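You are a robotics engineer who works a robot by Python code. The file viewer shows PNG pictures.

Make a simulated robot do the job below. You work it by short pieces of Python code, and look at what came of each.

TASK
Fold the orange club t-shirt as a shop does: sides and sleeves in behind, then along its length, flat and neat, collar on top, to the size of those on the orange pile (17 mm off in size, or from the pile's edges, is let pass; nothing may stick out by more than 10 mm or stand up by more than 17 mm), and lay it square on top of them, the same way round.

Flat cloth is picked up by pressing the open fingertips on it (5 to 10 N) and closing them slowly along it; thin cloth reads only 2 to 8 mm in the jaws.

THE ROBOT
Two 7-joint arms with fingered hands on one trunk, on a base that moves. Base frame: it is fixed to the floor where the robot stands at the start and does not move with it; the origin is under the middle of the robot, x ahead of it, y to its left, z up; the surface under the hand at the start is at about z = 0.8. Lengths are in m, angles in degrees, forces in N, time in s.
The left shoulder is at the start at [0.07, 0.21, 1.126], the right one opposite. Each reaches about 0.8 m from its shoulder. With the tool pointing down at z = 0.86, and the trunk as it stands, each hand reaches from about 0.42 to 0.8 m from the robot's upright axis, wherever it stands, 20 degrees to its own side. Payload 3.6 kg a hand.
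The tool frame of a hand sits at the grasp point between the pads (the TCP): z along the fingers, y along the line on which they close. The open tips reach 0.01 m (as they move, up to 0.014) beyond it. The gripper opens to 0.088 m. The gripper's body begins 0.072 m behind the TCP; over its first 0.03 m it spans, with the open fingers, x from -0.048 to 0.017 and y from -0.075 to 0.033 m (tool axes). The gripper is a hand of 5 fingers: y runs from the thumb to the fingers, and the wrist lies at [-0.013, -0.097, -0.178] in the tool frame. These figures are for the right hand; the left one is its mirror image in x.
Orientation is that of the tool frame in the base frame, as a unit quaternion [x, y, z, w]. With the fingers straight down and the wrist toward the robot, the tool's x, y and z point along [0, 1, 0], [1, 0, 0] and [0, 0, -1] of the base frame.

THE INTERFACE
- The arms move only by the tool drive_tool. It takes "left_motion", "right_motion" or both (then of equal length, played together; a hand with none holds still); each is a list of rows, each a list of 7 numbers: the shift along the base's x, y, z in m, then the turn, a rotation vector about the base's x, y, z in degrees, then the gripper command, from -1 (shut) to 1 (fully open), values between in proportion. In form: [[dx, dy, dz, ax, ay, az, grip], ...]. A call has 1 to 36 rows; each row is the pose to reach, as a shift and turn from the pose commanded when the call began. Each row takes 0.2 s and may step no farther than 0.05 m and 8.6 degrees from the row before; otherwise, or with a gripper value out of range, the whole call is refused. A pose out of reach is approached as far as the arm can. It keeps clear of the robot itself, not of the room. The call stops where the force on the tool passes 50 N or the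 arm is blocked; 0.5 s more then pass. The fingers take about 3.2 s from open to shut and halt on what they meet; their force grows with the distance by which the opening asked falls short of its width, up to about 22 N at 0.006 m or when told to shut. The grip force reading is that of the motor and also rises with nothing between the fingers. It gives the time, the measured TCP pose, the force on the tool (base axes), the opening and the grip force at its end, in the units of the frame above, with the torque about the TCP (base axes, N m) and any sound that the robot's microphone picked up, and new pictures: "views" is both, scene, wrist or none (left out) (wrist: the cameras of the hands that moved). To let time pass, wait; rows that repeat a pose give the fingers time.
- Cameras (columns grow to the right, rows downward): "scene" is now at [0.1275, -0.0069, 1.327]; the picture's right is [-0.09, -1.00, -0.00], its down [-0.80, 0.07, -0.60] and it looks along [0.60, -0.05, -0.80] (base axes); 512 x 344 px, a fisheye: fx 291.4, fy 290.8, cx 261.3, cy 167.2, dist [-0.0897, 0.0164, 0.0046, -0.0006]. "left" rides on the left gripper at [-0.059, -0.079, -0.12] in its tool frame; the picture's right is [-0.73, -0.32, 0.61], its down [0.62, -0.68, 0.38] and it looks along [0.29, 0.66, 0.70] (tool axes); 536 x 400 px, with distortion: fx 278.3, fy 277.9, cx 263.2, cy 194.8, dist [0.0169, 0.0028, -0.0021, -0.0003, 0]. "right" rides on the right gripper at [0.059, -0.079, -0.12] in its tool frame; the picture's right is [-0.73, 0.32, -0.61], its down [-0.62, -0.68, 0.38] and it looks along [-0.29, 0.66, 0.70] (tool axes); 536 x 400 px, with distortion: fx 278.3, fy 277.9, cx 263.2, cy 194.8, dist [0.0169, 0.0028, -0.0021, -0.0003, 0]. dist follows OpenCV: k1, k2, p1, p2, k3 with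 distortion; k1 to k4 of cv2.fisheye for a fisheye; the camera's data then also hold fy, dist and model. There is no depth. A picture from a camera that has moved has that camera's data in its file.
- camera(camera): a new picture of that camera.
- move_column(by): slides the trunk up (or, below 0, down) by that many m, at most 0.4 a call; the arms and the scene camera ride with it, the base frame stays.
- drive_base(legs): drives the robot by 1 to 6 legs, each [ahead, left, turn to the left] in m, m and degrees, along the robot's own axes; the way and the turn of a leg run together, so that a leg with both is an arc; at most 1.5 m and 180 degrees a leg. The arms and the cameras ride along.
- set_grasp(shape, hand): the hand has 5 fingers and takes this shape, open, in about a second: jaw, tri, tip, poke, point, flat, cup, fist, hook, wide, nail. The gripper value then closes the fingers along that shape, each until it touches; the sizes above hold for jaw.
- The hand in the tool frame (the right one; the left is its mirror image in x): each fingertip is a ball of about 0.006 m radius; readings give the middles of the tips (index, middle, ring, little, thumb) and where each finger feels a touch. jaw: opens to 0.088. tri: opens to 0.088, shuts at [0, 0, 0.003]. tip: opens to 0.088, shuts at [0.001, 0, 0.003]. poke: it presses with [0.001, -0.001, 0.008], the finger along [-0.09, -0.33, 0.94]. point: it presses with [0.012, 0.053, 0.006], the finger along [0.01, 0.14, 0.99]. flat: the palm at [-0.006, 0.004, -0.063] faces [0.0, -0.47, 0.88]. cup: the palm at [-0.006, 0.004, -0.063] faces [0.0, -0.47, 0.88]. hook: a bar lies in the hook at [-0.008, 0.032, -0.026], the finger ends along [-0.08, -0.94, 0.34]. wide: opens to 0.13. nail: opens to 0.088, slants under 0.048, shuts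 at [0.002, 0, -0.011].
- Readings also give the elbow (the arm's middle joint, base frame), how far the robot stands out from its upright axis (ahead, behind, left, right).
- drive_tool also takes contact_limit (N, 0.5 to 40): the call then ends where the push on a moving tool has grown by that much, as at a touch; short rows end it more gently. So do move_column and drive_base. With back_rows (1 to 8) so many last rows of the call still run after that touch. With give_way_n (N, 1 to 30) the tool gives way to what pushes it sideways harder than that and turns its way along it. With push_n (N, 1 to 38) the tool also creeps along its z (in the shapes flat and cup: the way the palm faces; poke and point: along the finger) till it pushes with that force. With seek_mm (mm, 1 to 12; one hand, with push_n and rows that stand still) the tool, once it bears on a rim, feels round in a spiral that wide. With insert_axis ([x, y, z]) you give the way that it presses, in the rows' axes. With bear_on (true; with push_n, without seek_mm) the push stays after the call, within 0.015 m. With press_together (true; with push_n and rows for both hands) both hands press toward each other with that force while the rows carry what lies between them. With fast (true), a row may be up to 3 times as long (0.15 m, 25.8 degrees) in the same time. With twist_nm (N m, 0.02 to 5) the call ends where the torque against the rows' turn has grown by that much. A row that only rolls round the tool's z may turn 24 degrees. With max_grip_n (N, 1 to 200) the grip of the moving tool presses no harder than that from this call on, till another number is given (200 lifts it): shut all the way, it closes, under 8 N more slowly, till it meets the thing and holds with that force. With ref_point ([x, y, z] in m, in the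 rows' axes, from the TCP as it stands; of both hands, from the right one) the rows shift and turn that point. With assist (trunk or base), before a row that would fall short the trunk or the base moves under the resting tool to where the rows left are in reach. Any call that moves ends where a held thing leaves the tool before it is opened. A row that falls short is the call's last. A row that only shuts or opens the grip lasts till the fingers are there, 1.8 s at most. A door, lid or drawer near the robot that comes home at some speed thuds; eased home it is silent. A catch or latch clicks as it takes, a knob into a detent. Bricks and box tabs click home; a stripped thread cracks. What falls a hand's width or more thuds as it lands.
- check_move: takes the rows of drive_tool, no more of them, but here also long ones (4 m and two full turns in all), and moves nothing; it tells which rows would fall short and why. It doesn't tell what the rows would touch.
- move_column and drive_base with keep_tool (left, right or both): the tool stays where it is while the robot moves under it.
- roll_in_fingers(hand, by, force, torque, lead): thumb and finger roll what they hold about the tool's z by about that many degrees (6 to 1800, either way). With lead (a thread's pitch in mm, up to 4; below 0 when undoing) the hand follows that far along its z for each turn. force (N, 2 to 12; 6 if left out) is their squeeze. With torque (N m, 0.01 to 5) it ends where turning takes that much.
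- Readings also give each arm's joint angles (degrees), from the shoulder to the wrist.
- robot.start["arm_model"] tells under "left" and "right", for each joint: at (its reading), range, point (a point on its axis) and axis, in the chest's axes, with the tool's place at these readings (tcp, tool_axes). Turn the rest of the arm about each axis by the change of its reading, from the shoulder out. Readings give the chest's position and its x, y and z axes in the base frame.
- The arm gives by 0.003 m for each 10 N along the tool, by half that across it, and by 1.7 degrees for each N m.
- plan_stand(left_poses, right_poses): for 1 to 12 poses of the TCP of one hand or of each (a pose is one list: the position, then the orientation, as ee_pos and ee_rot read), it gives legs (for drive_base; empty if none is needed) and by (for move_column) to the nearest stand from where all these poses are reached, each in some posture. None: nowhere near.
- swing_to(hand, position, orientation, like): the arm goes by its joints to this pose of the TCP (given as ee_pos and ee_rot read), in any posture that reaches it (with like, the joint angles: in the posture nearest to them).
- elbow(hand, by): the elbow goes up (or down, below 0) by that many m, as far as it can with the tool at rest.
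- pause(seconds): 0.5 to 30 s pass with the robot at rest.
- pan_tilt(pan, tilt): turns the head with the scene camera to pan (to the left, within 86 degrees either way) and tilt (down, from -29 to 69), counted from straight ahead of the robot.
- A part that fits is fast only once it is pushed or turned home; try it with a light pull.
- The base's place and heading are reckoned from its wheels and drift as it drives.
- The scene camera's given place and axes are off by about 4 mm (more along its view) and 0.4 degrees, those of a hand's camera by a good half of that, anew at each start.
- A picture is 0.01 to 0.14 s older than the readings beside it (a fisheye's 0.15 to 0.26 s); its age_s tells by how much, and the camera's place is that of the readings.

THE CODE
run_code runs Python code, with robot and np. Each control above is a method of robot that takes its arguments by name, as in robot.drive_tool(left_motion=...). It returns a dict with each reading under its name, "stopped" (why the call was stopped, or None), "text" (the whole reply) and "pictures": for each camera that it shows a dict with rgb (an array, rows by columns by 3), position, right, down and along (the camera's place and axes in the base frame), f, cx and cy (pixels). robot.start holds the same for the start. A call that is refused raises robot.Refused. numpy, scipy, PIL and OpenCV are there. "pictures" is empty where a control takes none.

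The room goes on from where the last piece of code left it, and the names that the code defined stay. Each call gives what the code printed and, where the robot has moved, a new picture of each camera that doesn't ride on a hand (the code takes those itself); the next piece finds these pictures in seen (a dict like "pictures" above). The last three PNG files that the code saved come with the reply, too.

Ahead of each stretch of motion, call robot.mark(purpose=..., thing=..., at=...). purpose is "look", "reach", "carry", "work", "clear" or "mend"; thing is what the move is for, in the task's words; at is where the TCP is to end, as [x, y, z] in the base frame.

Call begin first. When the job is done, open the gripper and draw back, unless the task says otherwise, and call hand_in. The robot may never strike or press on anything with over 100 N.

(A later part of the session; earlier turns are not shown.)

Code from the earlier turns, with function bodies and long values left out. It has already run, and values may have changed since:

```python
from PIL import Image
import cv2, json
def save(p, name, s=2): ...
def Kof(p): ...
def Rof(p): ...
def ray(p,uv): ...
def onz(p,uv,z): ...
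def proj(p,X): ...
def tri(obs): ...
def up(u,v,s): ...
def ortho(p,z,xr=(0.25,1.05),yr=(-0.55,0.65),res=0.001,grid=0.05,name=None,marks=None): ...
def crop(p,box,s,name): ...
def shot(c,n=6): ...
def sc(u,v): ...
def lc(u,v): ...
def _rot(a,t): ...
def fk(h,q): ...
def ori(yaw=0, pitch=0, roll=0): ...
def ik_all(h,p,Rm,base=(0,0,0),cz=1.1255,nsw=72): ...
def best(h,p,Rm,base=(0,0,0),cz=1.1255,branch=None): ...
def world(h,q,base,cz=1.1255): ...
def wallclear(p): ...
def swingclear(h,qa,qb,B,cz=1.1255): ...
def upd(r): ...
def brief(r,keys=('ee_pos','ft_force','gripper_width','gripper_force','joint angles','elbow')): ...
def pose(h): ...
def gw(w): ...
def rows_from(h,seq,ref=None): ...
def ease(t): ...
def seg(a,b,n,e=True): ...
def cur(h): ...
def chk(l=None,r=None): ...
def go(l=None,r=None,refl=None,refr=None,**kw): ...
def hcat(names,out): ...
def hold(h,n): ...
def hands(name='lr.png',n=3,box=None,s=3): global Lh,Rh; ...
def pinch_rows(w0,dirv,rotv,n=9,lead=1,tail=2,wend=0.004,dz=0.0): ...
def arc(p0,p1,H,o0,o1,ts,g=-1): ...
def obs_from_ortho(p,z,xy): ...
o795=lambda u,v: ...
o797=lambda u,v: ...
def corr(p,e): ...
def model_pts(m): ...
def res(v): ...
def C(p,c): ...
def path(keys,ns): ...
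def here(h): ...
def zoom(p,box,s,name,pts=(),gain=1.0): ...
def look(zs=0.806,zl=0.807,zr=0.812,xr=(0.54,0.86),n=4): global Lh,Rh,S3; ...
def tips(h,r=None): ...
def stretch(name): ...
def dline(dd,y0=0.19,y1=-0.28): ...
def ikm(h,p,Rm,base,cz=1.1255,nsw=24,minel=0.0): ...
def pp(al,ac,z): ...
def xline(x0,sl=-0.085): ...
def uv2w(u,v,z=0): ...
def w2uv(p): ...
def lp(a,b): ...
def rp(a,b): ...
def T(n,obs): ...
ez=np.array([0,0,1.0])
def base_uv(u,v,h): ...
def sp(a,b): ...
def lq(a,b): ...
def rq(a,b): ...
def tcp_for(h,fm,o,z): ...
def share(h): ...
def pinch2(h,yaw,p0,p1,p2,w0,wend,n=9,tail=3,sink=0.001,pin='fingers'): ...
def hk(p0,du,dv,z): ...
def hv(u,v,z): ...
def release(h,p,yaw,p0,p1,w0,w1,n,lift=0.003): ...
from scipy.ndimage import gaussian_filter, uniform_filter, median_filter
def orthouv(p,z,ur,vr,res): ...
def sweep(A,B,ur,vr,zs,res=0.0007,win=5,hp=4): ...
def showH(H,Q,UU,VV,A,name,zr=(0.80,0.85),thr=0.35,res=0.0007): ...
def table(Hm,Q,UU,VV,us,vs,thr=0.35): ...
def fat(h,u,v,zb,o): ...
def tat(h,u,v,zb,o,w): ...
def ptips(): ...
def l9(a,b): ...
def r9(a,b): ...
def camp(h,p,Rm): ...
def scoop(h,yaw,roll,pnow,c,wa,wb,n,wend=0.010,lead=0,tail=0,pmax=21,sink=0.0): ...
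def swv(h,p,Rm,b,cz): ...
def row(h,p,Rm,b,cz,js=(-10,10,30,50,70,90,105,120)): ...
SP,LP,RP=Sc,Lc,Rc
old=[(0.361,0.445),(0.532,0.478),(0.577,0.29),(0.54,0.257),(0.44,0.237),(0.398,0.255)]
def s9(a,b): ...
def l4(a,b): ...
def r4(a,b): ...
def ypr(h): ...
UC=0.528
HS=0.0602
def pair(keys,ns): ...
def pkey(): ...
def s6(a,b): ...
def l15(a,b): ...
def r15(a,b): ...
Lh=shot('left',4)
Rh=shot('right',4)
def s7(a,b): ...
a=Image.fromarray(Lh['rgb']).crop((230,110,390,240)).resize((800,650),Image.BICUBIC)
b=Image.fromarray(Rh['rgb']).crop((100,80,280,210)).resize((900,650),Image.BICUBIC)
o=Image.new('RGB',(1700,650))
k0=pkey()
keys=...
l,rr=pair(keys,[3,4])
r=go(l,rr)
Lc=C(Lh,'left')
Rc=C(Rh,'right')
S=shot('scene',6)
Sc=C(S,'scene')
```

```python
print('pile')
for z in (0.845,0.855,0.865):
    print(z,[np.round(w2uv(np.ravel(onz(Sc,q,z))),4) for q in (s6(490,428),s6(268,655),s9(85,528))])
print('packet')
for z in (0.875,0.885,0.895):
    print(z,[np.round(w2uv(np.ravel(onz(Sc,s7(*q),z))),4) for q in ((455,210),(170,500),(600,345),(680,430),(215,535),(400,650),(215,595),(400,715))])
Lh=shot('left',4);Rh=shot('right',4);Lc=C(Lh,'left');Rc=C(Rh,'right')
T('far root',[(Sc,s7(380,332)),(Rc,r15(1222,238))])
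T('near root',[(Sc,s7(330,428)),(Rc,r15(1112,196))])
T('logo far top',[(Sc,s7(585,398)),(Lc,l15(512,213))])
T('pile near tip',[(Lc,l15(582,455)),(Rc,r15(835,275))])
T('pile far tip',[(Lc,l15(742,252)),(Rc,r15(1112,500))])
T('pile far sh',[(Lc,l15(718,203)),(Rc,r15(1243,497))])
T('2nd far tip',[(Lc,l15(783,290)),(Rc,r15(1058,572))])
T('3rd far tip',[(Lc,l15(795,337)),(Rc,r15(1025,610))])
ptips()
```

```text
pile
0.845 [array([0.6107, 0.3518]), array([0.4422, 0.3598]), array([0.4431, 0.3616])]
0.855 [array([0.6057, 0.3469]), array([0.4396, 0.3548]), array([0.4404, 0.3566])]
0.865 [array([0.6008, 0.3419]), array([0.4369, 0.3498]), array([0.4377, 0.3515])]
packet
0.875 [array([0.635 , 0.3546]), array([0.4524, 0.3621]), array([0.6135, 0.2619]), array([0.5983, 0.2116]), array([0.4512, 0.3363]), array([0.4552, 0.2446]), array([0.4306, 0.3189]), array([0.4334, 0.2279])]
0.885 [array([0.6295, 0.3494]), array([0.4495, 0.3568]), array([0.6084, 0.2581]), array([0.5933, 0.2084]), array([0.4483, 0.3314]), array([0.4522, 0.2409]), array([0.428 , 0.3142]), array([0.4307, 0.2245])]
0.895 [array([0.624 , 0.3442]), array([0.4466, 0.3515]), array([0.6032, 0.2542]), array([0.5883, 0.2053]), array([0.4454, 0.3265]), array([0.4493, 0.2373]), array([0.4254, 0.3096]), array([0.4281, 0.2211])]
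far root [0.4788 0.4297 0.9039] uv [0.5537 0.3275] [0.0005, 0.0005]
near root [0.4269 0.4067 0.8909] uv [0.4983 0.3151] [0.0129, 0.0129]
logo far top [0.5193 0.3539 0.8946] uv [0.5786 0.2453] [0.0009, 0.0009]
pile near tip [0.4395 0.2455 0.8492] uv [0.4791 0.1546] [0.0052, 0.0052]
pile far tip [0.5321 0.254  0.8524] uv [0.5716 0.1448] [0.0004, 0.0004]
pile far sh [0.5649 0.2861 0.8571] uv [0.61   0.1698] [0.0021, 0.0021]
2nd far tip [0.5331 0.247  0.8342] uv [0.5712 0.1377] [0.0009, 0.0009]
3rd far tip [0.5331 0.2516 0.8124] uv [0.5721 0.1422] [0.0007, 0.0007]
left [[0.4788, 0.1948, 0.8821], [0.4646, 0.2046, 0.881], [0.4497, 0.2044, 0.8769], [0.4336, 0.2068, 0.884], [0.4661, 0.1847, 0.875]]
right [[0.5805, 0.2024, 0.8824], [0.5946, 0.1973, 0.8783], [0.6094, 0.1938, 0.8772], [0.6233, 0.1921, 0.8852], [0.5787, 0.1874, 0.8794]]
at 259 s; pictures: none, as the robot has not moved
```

```python
pl,Rl=pose('left');pr,Rr=pose('right')
def rel2(p,Rm,w1,n,dz):
    out=[]
    for i in range(1,n+1):
        w=w1*i/n;out.append((p+Rm@np.array([0,w/2,0])+dz*ez*min(1,i/2),Rm,gw(w)))
    return out
l=rel2(pl,Rl,0.036,7,0.0075);rr=rel2(pr,Rr,0.036,7,0.0065)
print(chk(l,rr))
robot.mark(purpose="clear",thing="orange club t-shirt",at=[float(x) for x in rr[-1][0]])
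r=go(l,rr); brief(r,('ee_pos','ft_force','gripper_width','joint angles'));ptips()
hands('lr.png',3,(0,0,536,400),1.55);Lc=C(Lh,'left');Rc=C(Rh,'right')
S=shot('scene',5);Sc=C(S,'scene');zoom(Sc,(170,130,310,270),7,'z.png')
```

```text
every row is in reach
left fingertips at the last pose, as now bent (base frame): [[0.435, 0.299, 0.897], [0.42, 0.306, 0.895], [0.405, 0.303, 0.891], [0.389, 0.302, 0.898], [0.426, 0.288, 0.889]]
right fingertips at the last pose, as now bent (base frame): [[0.526, 0.328, 0.896], [0.541, 0.325, 0.893], [0.556, 0.325, 0.891], [0.57, 0.325, 0.899], [0.526, 0.313, 0.893]]
t 261.3 stopped None base [0.1701, -0.0634, 67.7] chest [0.1746, -0.0633, 1.3839]
  left ee_pos=[0.4251, 0.2918, 0.8936] ft_force=[-1.2, 0.6, 2.0] gripper_width=0.0348 joint angles=[19.2, 1.9, -84.3, 70.9, -58.1, -69.3, 110.9]
  right ee_pos=[0.5343, 0.3164, 0.8935] ft_force=[-1.6, -1.4, 1.1] gripper_width=0.0364 joint angles=[2.6, 31.0, -22.3, 73.2, 127.7, -32.1, -102.0]
  > left joints allow a turn about the tool's z of: [130.0, -20.0]
  > right joints allow a turn about the tool's z of: [80.0, -140.0]
left [[0.4885, 0.2175, 0.9049], [0.4779, 0.2269, 0.904], [0.4651, 0.2325, 0.9047], [0.4512, 0.2382, 0.9121], [0.4642, 0.1857, 0.8779]]
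right [[0.5791, 0.2251, 0.9051], [0.5929, 0.2279, 0.9048], [0.6072, 0.2283, 0.9054], [0.6205, 0.2267, 0.914], [0.5877, 0.1862, 0.8777]]
at 261 s; pictures: scene, lr.png, z.png
```

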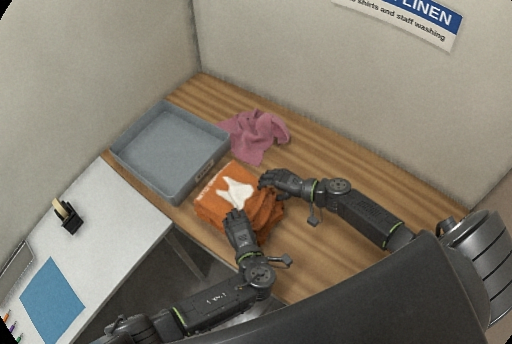

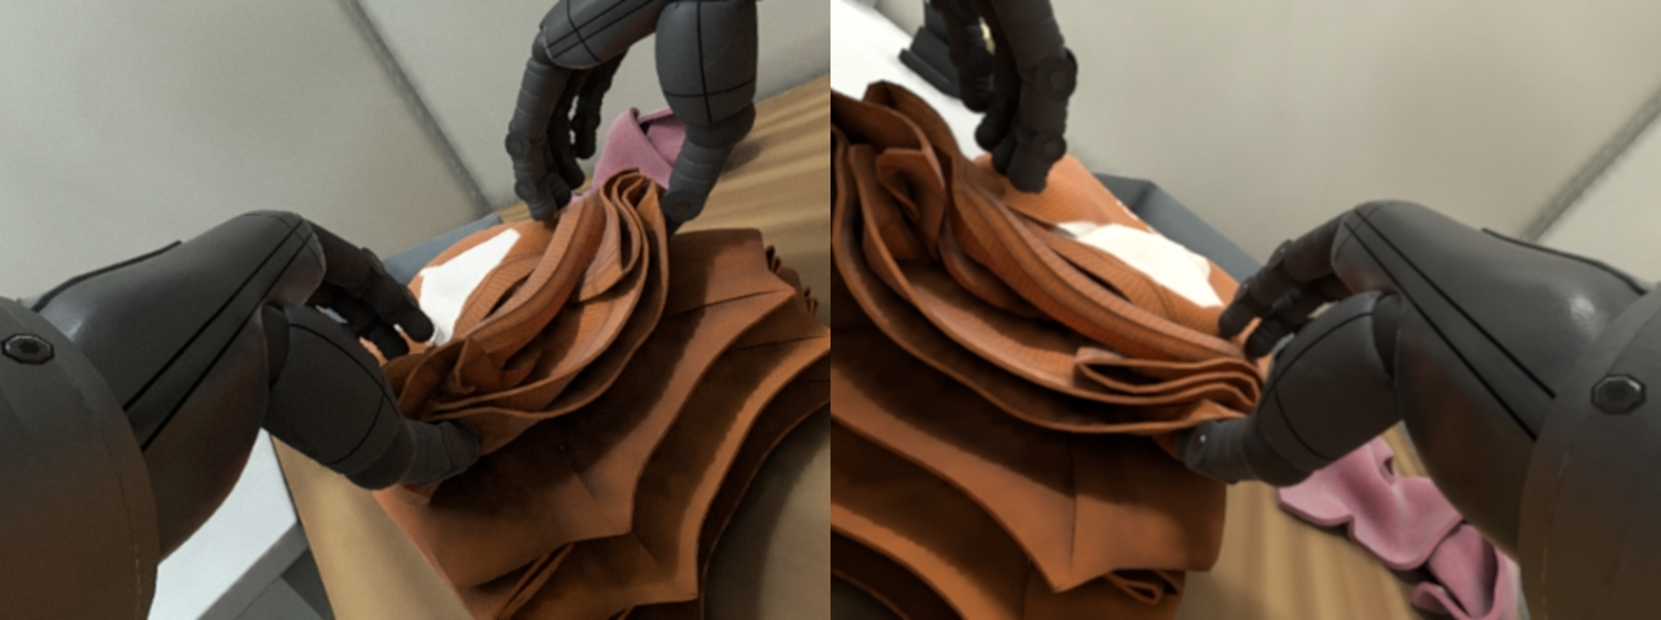

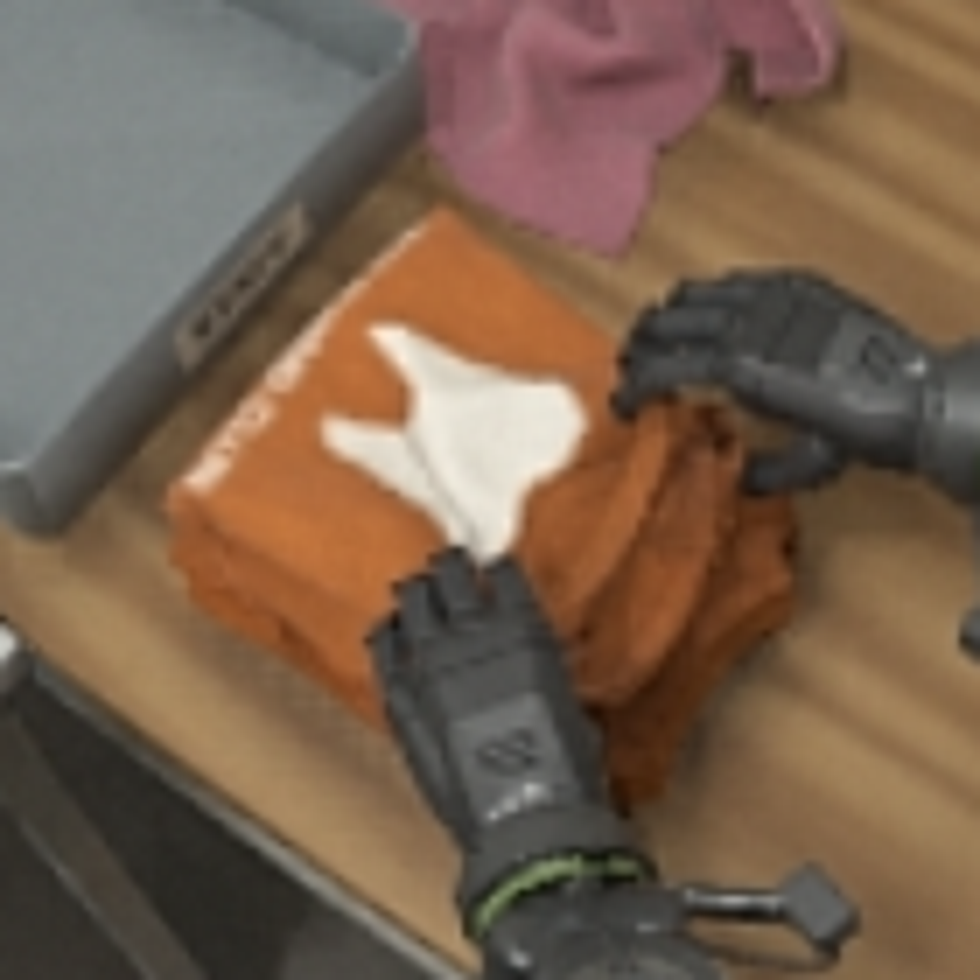

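```python
pl,_=pose('left');pr,_=pose('right')
W0=0.036
def fpt(h):
    t=tips(h);m=(t[0]+t[1])/2;return np.r_[w2uv(m),m[2]-0.006]
print(fpt('left'),fpt('right'),ypr('left'),ypr('right'))
g=gw(W0)
def fk_(h,u,v,zb,o): return (fat(h,u,v,zb,o),o,g)
l=path([(pl,(65.7,36,-7),g),fk_('left',0.481,0.216,0.888,(67,25,-6)),fk_('left',0.479,0.200,0.882,(68,17,-5)),fk_('left',0.477,0.178,0.880,(68,14,-5))],[3,3,3])
rr=path([(pr,(110,36,5),g),fk_('right',0.583,0.220,0.887,(109,25,4)),fk_('right',0.583,0.202,0.880,(108,17,3)),fk_('right',0.584,0.178,0.878,(108,14,3))],[3,3,3])
for a in l: print(np.round(np.r_[w2uv(a[0]+a[1]@np.array([0,-0.0245,0.002])),(a[0]+a[1]@np.array([0,-0.0245,0.002]))[2]-0.006],4),end=' ')
print();print(chk(l,rr))
```

```text
[0.48322178 0.22219676 0.89845   ] [0.58600535 0.22648417 0.89895   ] (np.float64(65.7), np.float64(36.0), np.float64(-7.2)) (np.float64(110.1), np.float64(36.1), np.float64(4.9))
[0.4625 0.184  0.8702] [0.4605 0.1806 0.869 ] [0.4591 0.1767 0.8685] [0.4579 0.1716 0.8685] [0.4568 0.1654 0.8686] [0.4557 0.1589 0.8689] [0.4548 0.152  0.8691] [0.454  0.1445 0.8692] [0.4532 0.1364 0.8693] 
every row is in reach
left fingertips at the last pose, as now bent (base frame): [[0.438, 0.264, 0.887], [0.426, 0.27, 0.886], [0.412, 0.275, 0.887], [0.399, 0.28, 0.896], [0.417, 0.222, 0.876]]
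right fingertips at the last pose, as now bent (base frame): [[0.531, 0.287, 0.884], [0.544, 0.291, 0.883], [0.558, 0.295, 0.885], [0.571, 0.299, 0.895], [0.55, 0.243, 0.873]]
at 261 s; pictures: scene
```

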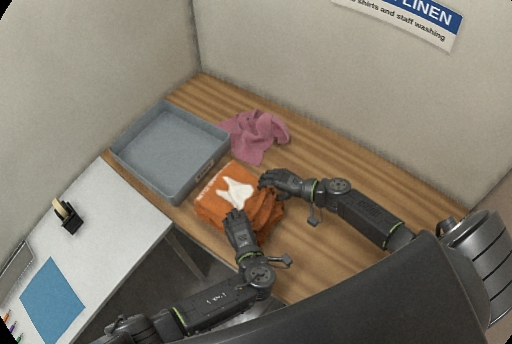

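```python
l=path([(pl,(65.7,36,-7),g),fk_('left',0.481,0.216,0.888,(67,21,-6)),fk_('left',0.479,0.200,0.882,(68,12,-5)),fk_('left',0.477,0.178,0.880,(68,9,-5))],[3,3,3])
rr=path([(pr,(110,36,5),g),fk_('right',0.583,0.220,0.887,(109,20,4)),fk_('right',0.583,0.202,0.880,(108,10,3)),fk_('right',0.584,0.178,0.878,(108,7,3))],[3,3,3])
print(chk(l,rr))
robot.mark(purpose="work",thing="orange club t-shirt",at=[float(x) for x in rr[-1][0]])
r=go(l,rr,contact_limit=8); brief(r,('ee_pos','ft_force','gripper_width','joint angles'));ptips()
hands('lr.png',3,(0,0,536,400),1.55);Lc=C(Lh,'left');Rc=C(Rh,'right')
S=shot('scene',5);Sc=C(S,'scene');zoom(Sc,(170,130,310,270),7,'z.png')
```

```text
every row is in reach
left fingertips at the last pose, as now bent (base frame): [[0.438, 0.264, 0.887], [0.426, 0.27, 0.886], [0.412, 0.275, 0.888], [0.4, 0.281, 0.897], [0.417, 0.222, 0.88]]
right fingertips at the last pose, as now bent (base frame): [[0.531, 0.287, 0.884], [0.544, 0.291, 0.883], [0.558, 0.295, 0.885], [0.571, 0.3, 0.895], [0.551, 0.242, 0.879]]
t 264.2 stopped None base [0.1701, -0.0634, 67.7] chest [0.175, -0.0629, 1.3827]
  left ee_pos=[0.4253, 0.2446, 0.8861] ft_force=[-0.5, 1.2, 0.9] gripper_width=0.036 joint angles=[17.4, 0.5, -75.9, 82.3, -28.4, -72.8, 85.6]
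  right ee_pos=[0.5434, 0.2651, 0.884] ft_force=[-0.4, -0.1, 0.6] gripper_width=0.0368 joint angles=[64.0, 53.5, -122.1, 91.9, 130.5, 9.6, -53.0]
  > left joints allow a turn about the tool's z of: [110.0, -10.0]
  > right joints allow a turn about the tool's z of: [30.0, 0.0]
left [[0.4822, 0.1736, 0.8876], [0.4698, 0.1826, 0.8851], [0.4581, 0.1887, 0.888], [0.4466, 0.1973, 0.8965], [0.452, 0.1355, 0.8808]]
right [[0.5776, 0.1761, 0.8844], [0.5914, 0.1786, 0.884], [0.6046, 0.1811, 0.8862], [0.618, 0.1823, 0.8952], [0.5874, 0.129, 0.8794]]
at 264 s; pictures: scene, lr.png, z.png
```

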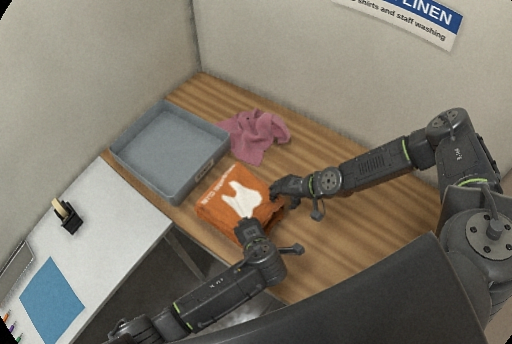

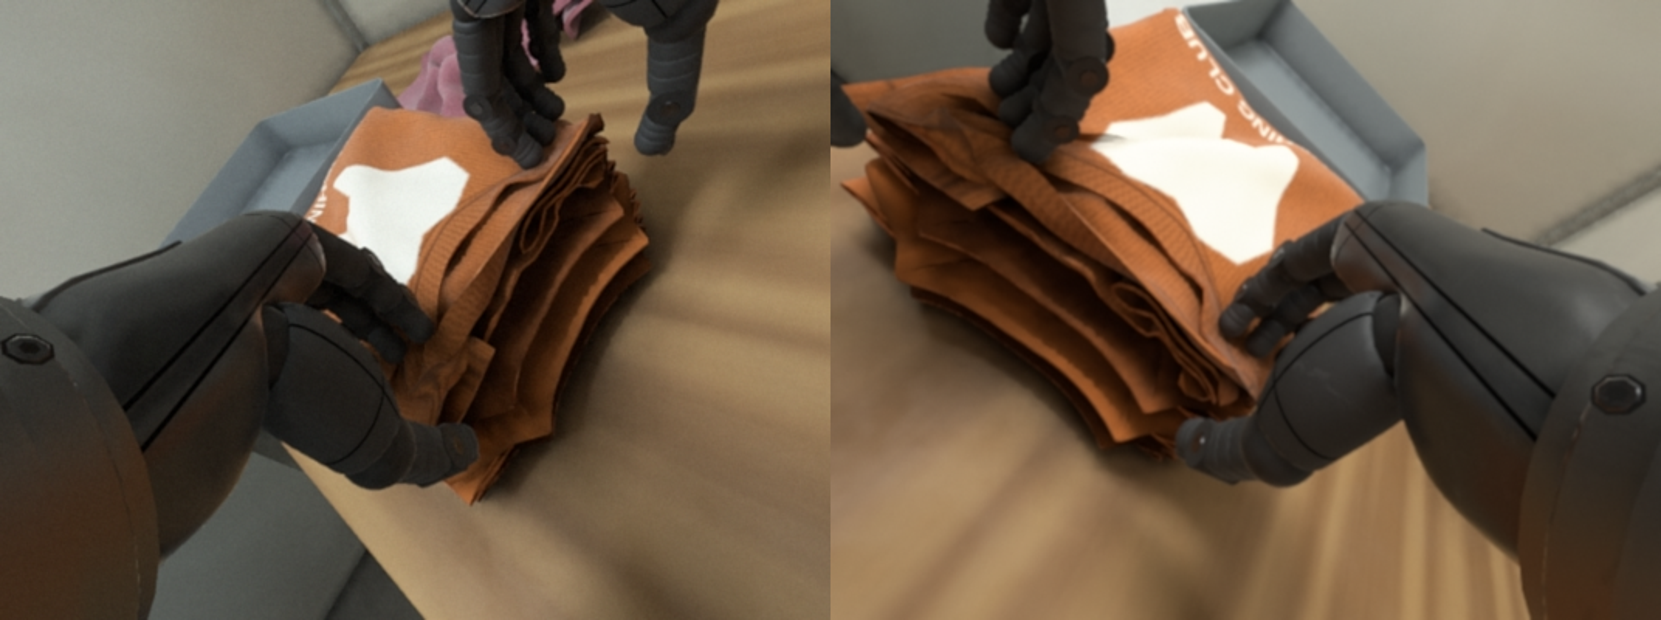

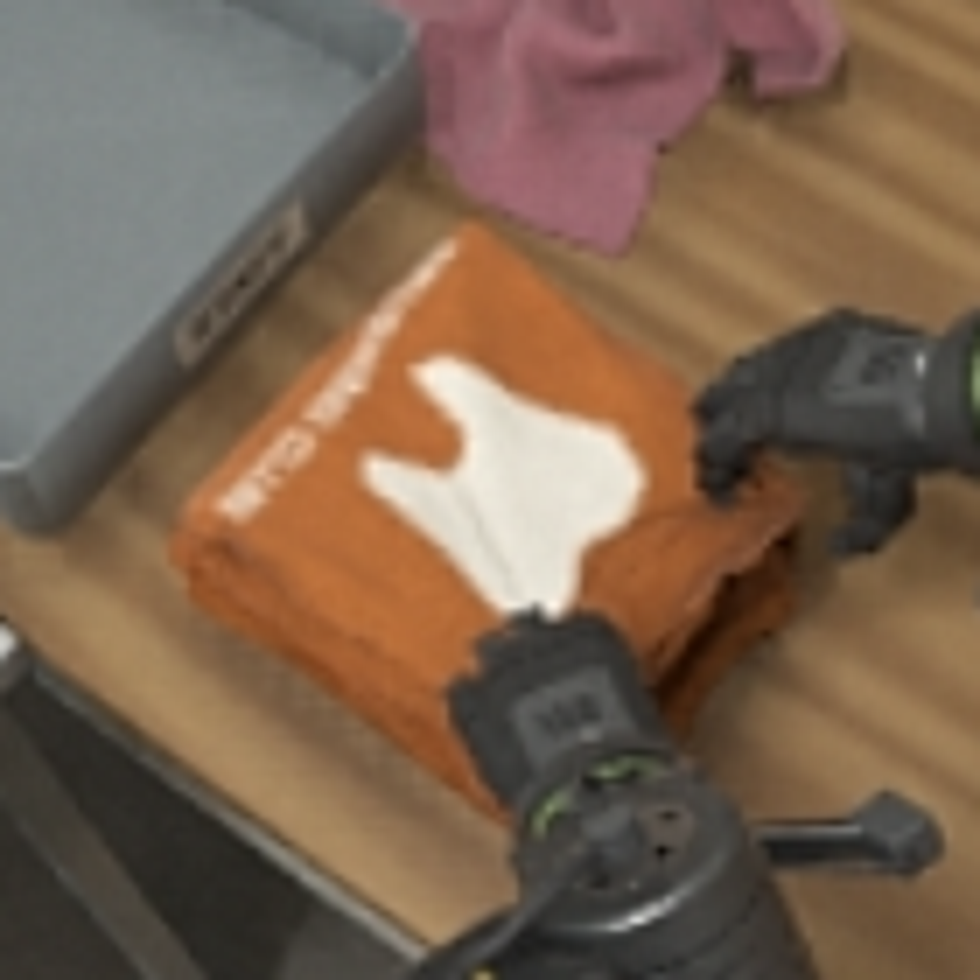

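```python
pl,_=pose('left');pr,_=pose('right')
l=path([(pl,(68,9,-5),g),(pl+0.02*ez,(68,8,-5),g),(uv2w(0.445,0.165,0.975),(62,-6,-3),g)],[2,5])
rr=path([(pr,(108,7,3),g),(pr+0.02*ez,(108,6,3),g),(uv2w(0.615,0.165,0.975),(118,-6,3),g)],[2,5])
print(chk(l,rr))
robot.mark(purpose="clear",thing="orange club t-shirt",at=[float(x) for x in rr[-1][0]])
r=go(l,rr); brief(r,('ee_pos','joint angles','elbow'))
hands('lr.png',8,(0,0,536,400),1.55);Lc=C(Lh,'left');Rc=C(Rh,'right')
S=shot('scene',8);Sc=C(S,'scene');zoom(Sc,(170,130,310,270),7,'z.png')
```

```text
right hand would fall short: row 6, 7 (row 6: joint 3, 5 at its end (1 is at the shoulder); short by 0.008 m and 2.0 degrees; another posture of the arm reaches the last pose; with assist the robot looks for a place from which the rows are in reach)
left fingertips at the last pose, as now bent (base frame): [[0.42, 0.267, 0.969], [0.406, 0.274, 0.968], [0.395, 0.281, 0.971], [0.385, 0.29, 0.98], [0.392, 0.227, 0.975]]
right fingertips at the last pose, as now bent (base frame): [[0.555, 0.301, 0.969], [0.567, 0.307, 0.969], [0.579, 0.315, 0.971], [0.59, 0.324, 0.98], [0.583, 0.261, 0.975]]
t 267.7 stopped None base [0.1701, -0.0634, 67.7] chest [0.1753, -0.0619, 1.3834]
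  left ee_pos=[0.4108, 0.2481, 0.9584] joint angles=[68.2, 1.0, -117.1, 99.4, 26.3, -78.2, 116.4] elbow=[0.129, 0.331, 1.257]
  right ee_pos=[0.5595, 0.2758, 0.9509] joint angles=[93.6, 47.4, -148.1, 98.4, 146.4, 2.2, -56.5] elbow=[0.676, 0.043, 1.373]
  > right hand out of reach, approached as far as the arm can: row 6 (row 6: joint 3, 5 at its end (1 is at the shoulder); short by 0.008 m and 2.0 degrees)
  > left joints allow a turn about the tool's z of: [180.0, -50.0]
  > right joints allow a turn about the tool's z of: [0.0, -150.0]
at 268 s; pictures: scene, lr.png, z.png
```

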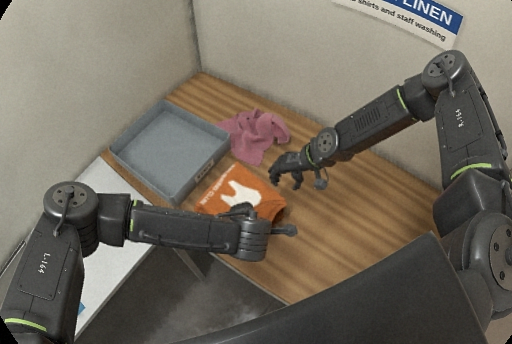

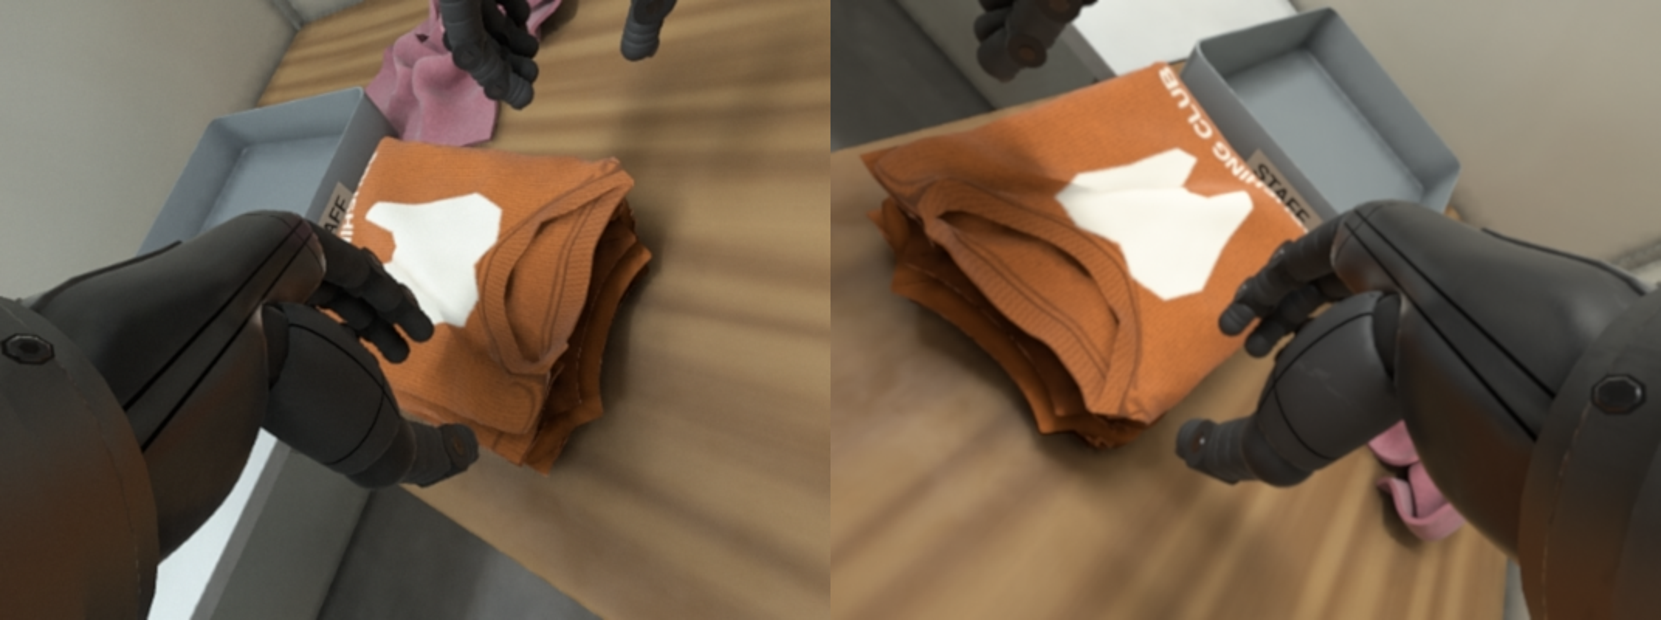

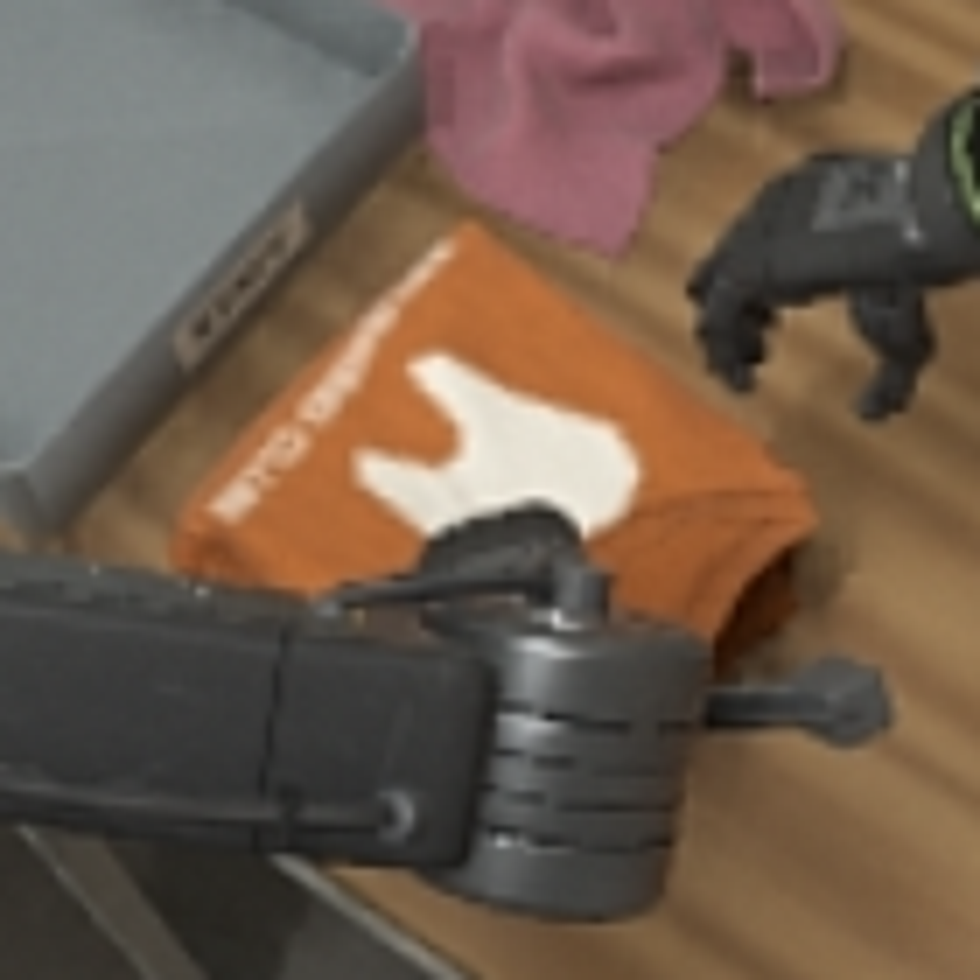

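```python
L1,R1,S1=Lc,Rc,Sc
def sweep2(A,B,ur,vr,zs,res=0.0007,win=5,hp=4):
    sc=[]
    for z in zs:
        ims=[]
        for p in (A,B):
            im,UU,VV=orthouv(p,z,ur,vr,res);g=im.astype(float)
            ok=((g[...,0]>1.5*g[...,2])&(g[...,0]>1.35*g[...,1])&(g[...,0]>30))|(g.min(-1)>150)
            ok=cv2.morphologyEx(ok.astype(np.uint8),cv2.MORPH_CLOSE,np.ones((9,9)))>0
            g=np.log(g[...,0]+g[...,1]+10);g=(gaussian_filter(g,0.7)-gaussian_filter(g,hp))*ok;ims.append((g,ok))
        a,b=ims[0][0],ims[1][0]
        n=gaussian_filter(a*b,win)/np.sqrt(gaussian_filter(a*a,win)*gaussian_filter(b*b,win)+1e-10)
        sc.append(n*(ims[0][1]&ims[1][1]))
    sc=np.array(sc);sc=gaussian_filter(sc,(0.6,1.5,1.5))
    return median_filter(np.array(zs)[sc.argmax(0)],7),sc.max(0),UU,VV
Hm,Q,UU,VV=sweep2(Lc,Rc,(0.41,0.65),(0.11,0.39),np.arange(0.85,0.925,0.001))
showH(Hm,Q,UU,VV,Rc,'h.png',zr=(0.86,0.91),thr=0.4)
table(Hm,Q,UU,VV,np.arange(0.62,0.43,-0.015),np.arange(0.355,0.13,-0.015),thr=0.4)
crop(Lh,(200,70,440,320),4,'l.png');crop(Rh,(0,20,330,310),3.5,'r.png')
```

```text
355   340   325   310   295   280   265   250   235   220   205   190   175   160   145
0.620      .     .     .     .     .   856     .   867   850     .     .     .     .     .     .
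0.605      .     .     .     .     .     .     .   887     .   879   879   879   878     .     .
0.590    850   895   905   850   854   855   858   862     .   908   889   887   889   893   892
0.575      .   891   904   915   923   897   895   894   893   894   891   887   889   892   896
0.560      .   894   903   904   904   899   896   895   894   893   890   888   889   889   898
0.545    865   868   898   903   904   904   904     .     .   888   889   886   883   879   850
0.530      .     .   896   872   874   904   904   907   873   891   890   877   875   869   864
0.515      .     .     .     .     .   879   882   884   897   890   889   882   868   874   890
0.500      .     .     .     .     .     .     .   874   902   892   890   885   885   882   902
0.485      .     .     .     .     .     .   865     .     .   854   891   891   889   895   907
0.470      .     .     .   895     .     .     .     .   853   867   894   895   899   871   888
0.455      .     .     .     .     .     .     .   857   904   895   895   874   855   850   876
0.440      .     .     .     .     .     .     .     .   880   878   883     .   855   859     .
Traceback (most recent call last):
  File "code136", line 20, in <module>
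    crop(Lh,(200,70,440,320),4,'l.png');crop(Rh,(0,20,330,310),3.5,'r.png')
                                        ~~~~^^^^^^^^^^^^^^^^^^^^^^^^^^^^^^^
  File "code3", line 5, in crop
    im=Image.fromarray(p['rgb']).crop(box); im=im.resize((im.width*s,im.height*s),Image.BICUBIC); im.save(name)
                                               ~~~~~~~~~^^^^^^^^^^^^^^^^^^^^^^^^^^^^^^^^^^^^^^^^
TypeError: 'float' object cannot be interpreted as an integer
at 268 s; pictures: h.png, l.png
```

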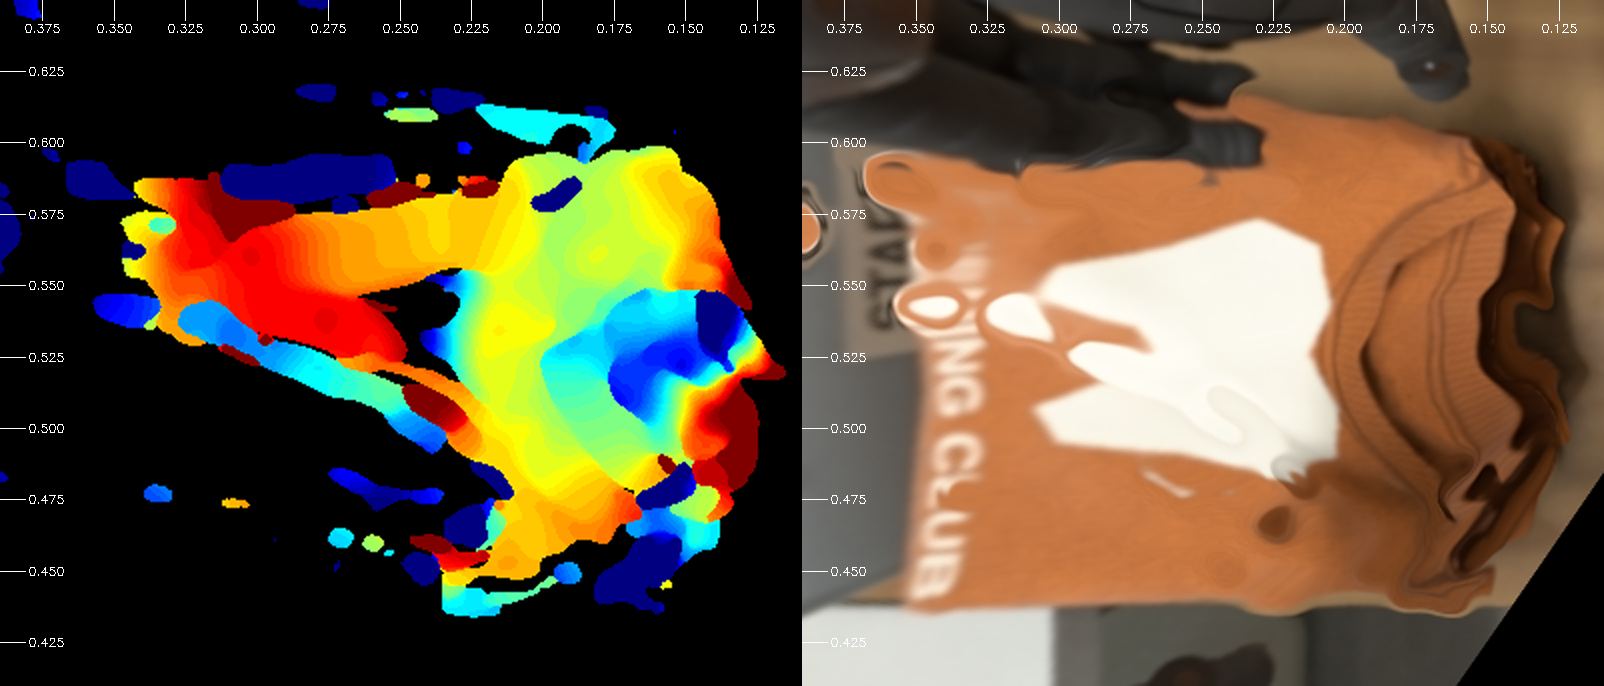

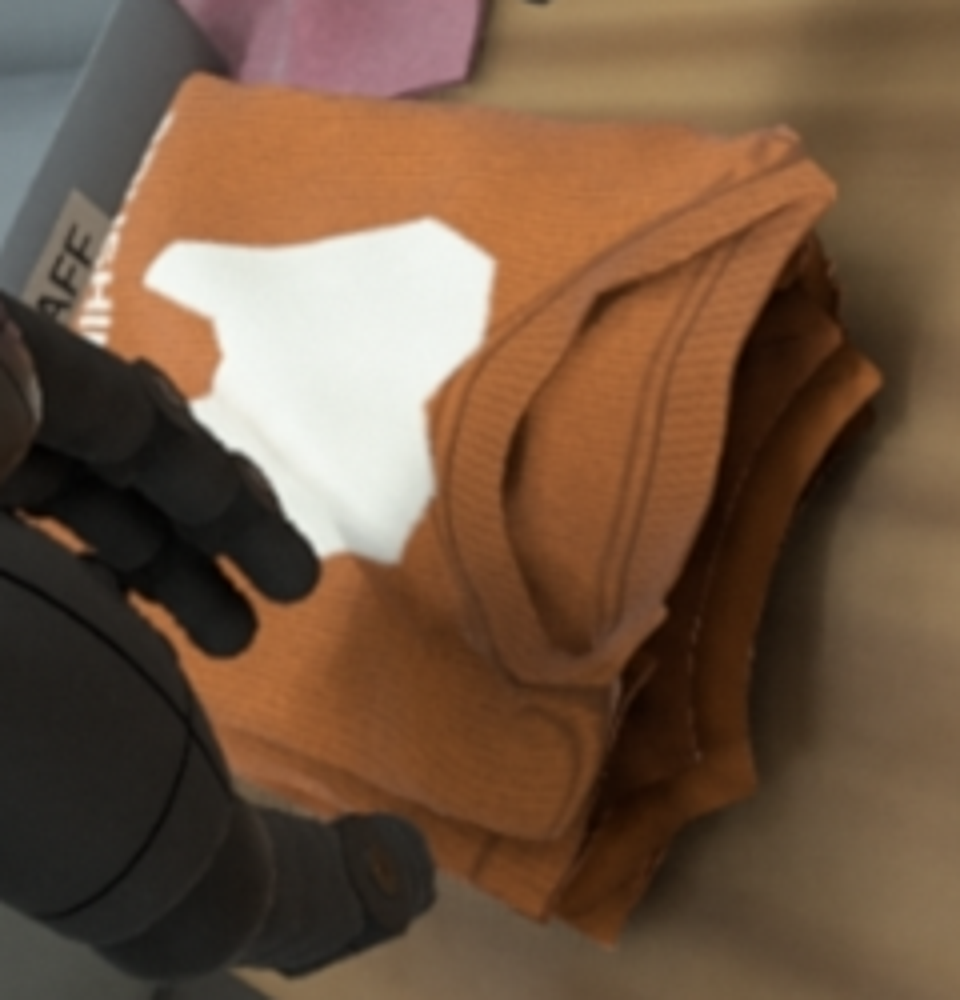

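```python
crop(Rh,(0,20,330,310),4,'r.png')
def lz(a,b): return (200+(a+0.5)/4-0.5,70+(b+0.5)/4-0.5)
T('far fold corner',[(Sc,s7(468,222)),(Lc,lz(192,74))])
T('near fold corner',[(Sc,s7(195,497)),(Rc,r15(1160,62))])
T('B of CLUB',[(Sc,s7(225,508)),(Rc,r15(1168,77))])
T('far tip',[(Sc,s7(817,520)),(Lc,lz(836,190)),(Rc,r15(1090,408))])
T('near tip',[(Lc,lz(668,610)),(Rc,r15(928,228))])
T('far shoulder',[(Lc,lz(790,128)),(Rc,r15(1152,424))])
T('hem near corner',[(Lc,lz(545,920)),(Rc,r15(861,158))])
T('logo far root',[(Sc,s7(408,370)),(Lc,lz(145,283)),(Rc,r15(1247,191))])
T('logo far root2',[(Sc,s7(440,353)),(Lc,lz(175,241)),(Rc,r15(1253,207))])
T('logo near root',[(Sc,s7(355,462)),(Rc,r15(1180,149))])
T('logo near root2',[(Sc,s7(375,450)),(Rc,r15(1196,160))])
T('logo top far',[(Lc,lz(430,218)),(Rc,r15(1203,291))])
T('logo top far2',[(Lc,lz(496,262)),(Rc,r15(1166,300))])
T('logo top near',[(Lc,lz(398,564)),(Rc,r15(1056,196))])
T('pile2 far tip',[(Lc,lz(882,380)),(Rc,r15(1040,432))])
T('pile2 near tip',[(Lc,lz(755,792)),(Rc,r15(892,285))])
T('pile near sh',[(Lc,lz(613,945)),(Rc,r15(868,215))])
```

```text
far fold corner [0.5435 0.4505 0.8976] uv [0.6213 0.3352] [0.0001, 0.0001]
near fold corner [0.3733 0.4166 0.9034] uv [0.4477 0.3354] [0.0061, 0.0061]
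B of CLUB [0.3826 0.4115 0.9005] uv [0.4558 0.3285] [0.0009, 0.0009]
far tip [0.5399 0.2494 0.9017] uv [0.5783 0.1387] [0.0036, 0.0026, 0.0011]
near tip [0.4523 0.2324 0.91  ] uv [0.4891 0.1392] [0.0004, 0.0004]
far shoulder [0.5611 0.2746 0.8835] uv [0.604  0.1593] [0.0012, 0.0012]
hem near corner [0.3963 0.2363 0.8758] uv [0.4349 0.154 ] [0.0001, 0.0001]
logo far root [0.4755 0.4095 0.9022] uv [0.5465 0.3084] [0.0005, 0.0012, 0.0009]
logo far root2 [0.4884 0.4042 0.9048] uv [0.5581 0.3006] [0.0016, 0.0008, 0.0011]
logo near root [0.4327 0.3916 0.8954] uv [0.5011 0.2992] [0.0041, 0.0041]
logo near root2 [0.4432 0.3921 0.8976] uv [0.5115 0.2976] [0.0011, 0.0011]
logo top far [0.5182 0.3392 0.8926] uv [0.5746 0.2311] [0.0004, 0.0004]
logo top far2 [0.5126 0.3166 0.89  ] uv [0.5647 0.21  ] [0.0004, 0.0004]
logo top near [0.4404 0.2963 0.8894] uv [0.4899 0.2042] [0.0002, 0.0002]
pile2 far tip [0.5343 0.2475 0.8341] uv [0.5724 0.138 ] [0.0007, 0.0007]
pile2 near tip [0.4384 0.2269 0.8387] uv [0.4744 0.1366] [0.0002, 0.0002]
pile near sh [0.3955 0.2373 0.83  ] uv [0.4343 0.1552] [0.0008, 0.0008]
at 268 s; pictures: r.png
```

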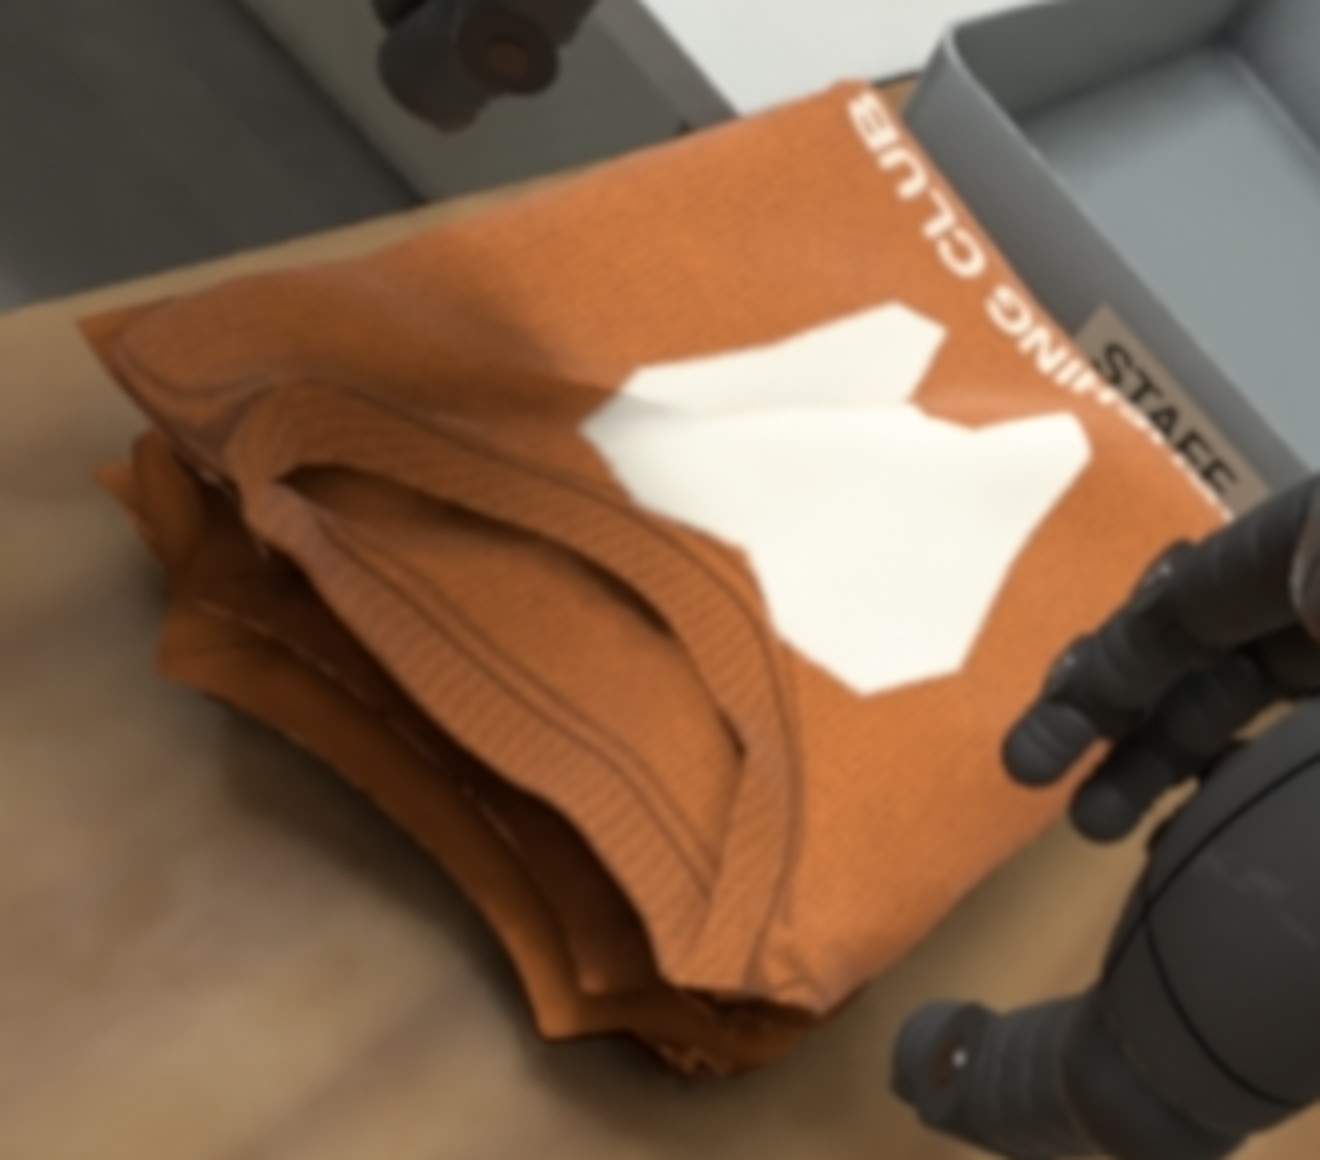

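```python
def sil(P,mask_fn,box,s=6):
    pass
im=S1['rgb'].astype(float)
ortho(S1,0.882,(0.33,0.61),(0.20,0.50),0.0003,0.025,'o.png')
a,_,_=orthouv(S1,0.882,(0.40,0.66),(0.10,0.40),0.0003);b,_,_=orthouv(SP,0.8525,(0.40,0.66),(0.10,0.40),0.0003)
def gridify(x,ur,vr,res):
    x=x.copy();ov=x.copy()
    for u in np.arange(np.ceil(ur[0]/0.02)*0.02,ur[1],0.02):
        y=int((ur[1]-u)/res);cv2.line(ov,(0,y),(x.shape[1],y),(0,255,255),1);cv2.putText(x,'%.2f'%u,(2,y-2),0,0.4,(255,255,255),1)
    for v in np.arange(np.ceil(vr[0]/0.02)*0.02,vr[1],0.02):
        c=int((vr[1]-v)/res);cv2.line(ov,(c,0),(c,x.shape[0]),(0,255,255),1);cv2.putText(x,'%.2f'%v,(c+2,12),0,0.4,(255,255,255),1)
    return cv2.addWeighted(ov,0.25,x,0.75,0)
Image.fromarray(np.hstack([gridify(a,(0.40,0.66),(0.10,0.40),0.0003),gridify(b,(0.40,0.66),(0.10,0.40),0.0003)])).save('o.png')
```

```text
at 268 s; pictures: none, as the robot has not moved
```

```python
Image.fromarray(np.hstack([gridify(a,(0.40,0.66),(0.10,0.40),0.0003),gridify(b,(0.40,0.66),(0.10,0.40),0.0003)])).resize((1600,694),Image.BICUBIC).save('cmp.png')
```

```text
at 268 s; pictures: cmp.png
```

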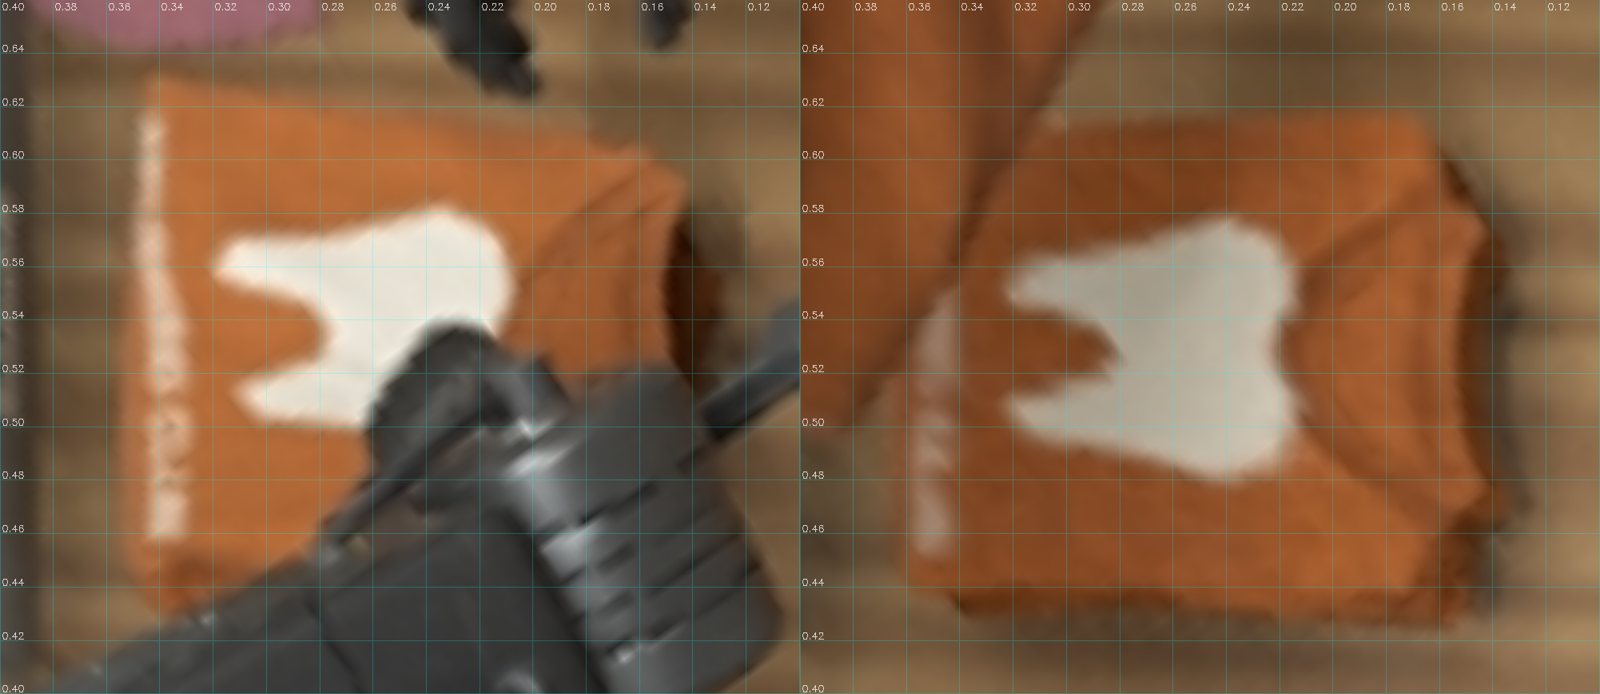

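```python
pl,_=pose('left');pr,_=pose('right');yl=ypr('left');yr=ypr('right');print(yl,yr)
oLp=(66,8,-3);oRp=(108,8,2)
l=path([(pl,yl,g),fk_('left',0.484,0.157,0.918,(65,4,-3)),fk_('left',0.483,0.156,0.886,oLp),fk_('left',0.471,0.156,0.881,oLp),fk_('left',0.470,0.156,0.877,oLp)],[3,3,3,1])
rr=path([(pr,yr,g),fk_('right',0.584,0.157,0.914,(110,4,2)),fk_('right',0.583,0.156,0.882,oRp),fk_('right',0.584,0.156,0.878,oRp),fk_('right',0.584,0.156,0.875,oRp)],[3,3,3,1])
print(chk(l,rr))
```

```text
(np.float64(63.6), np.float64(-1.9), np.float64(-3.6)) (np.float64(114.1), np.float64(-1.2), np.float64(3.0))
every row is in reach
left fingertips at the last pose, as now bent (base frame): [[0.436, 0.241, 0.884], [0.424, 0.247, 0.882], [0.41, 0.252, 0.885], [0.398, 0.258, 0.895], [0.412, 0.199, 0.878]]
right fingertips at the last pose, as now bent (base frame): [[0.535, 0.264, 0.882], [0.549, 0.269, 0.881], [0.562, 0.273, 0.884], [0.575, 0.277, 0.893], [0.555, 0.219, 0.876]]
at 268 s; pictures: scene
```

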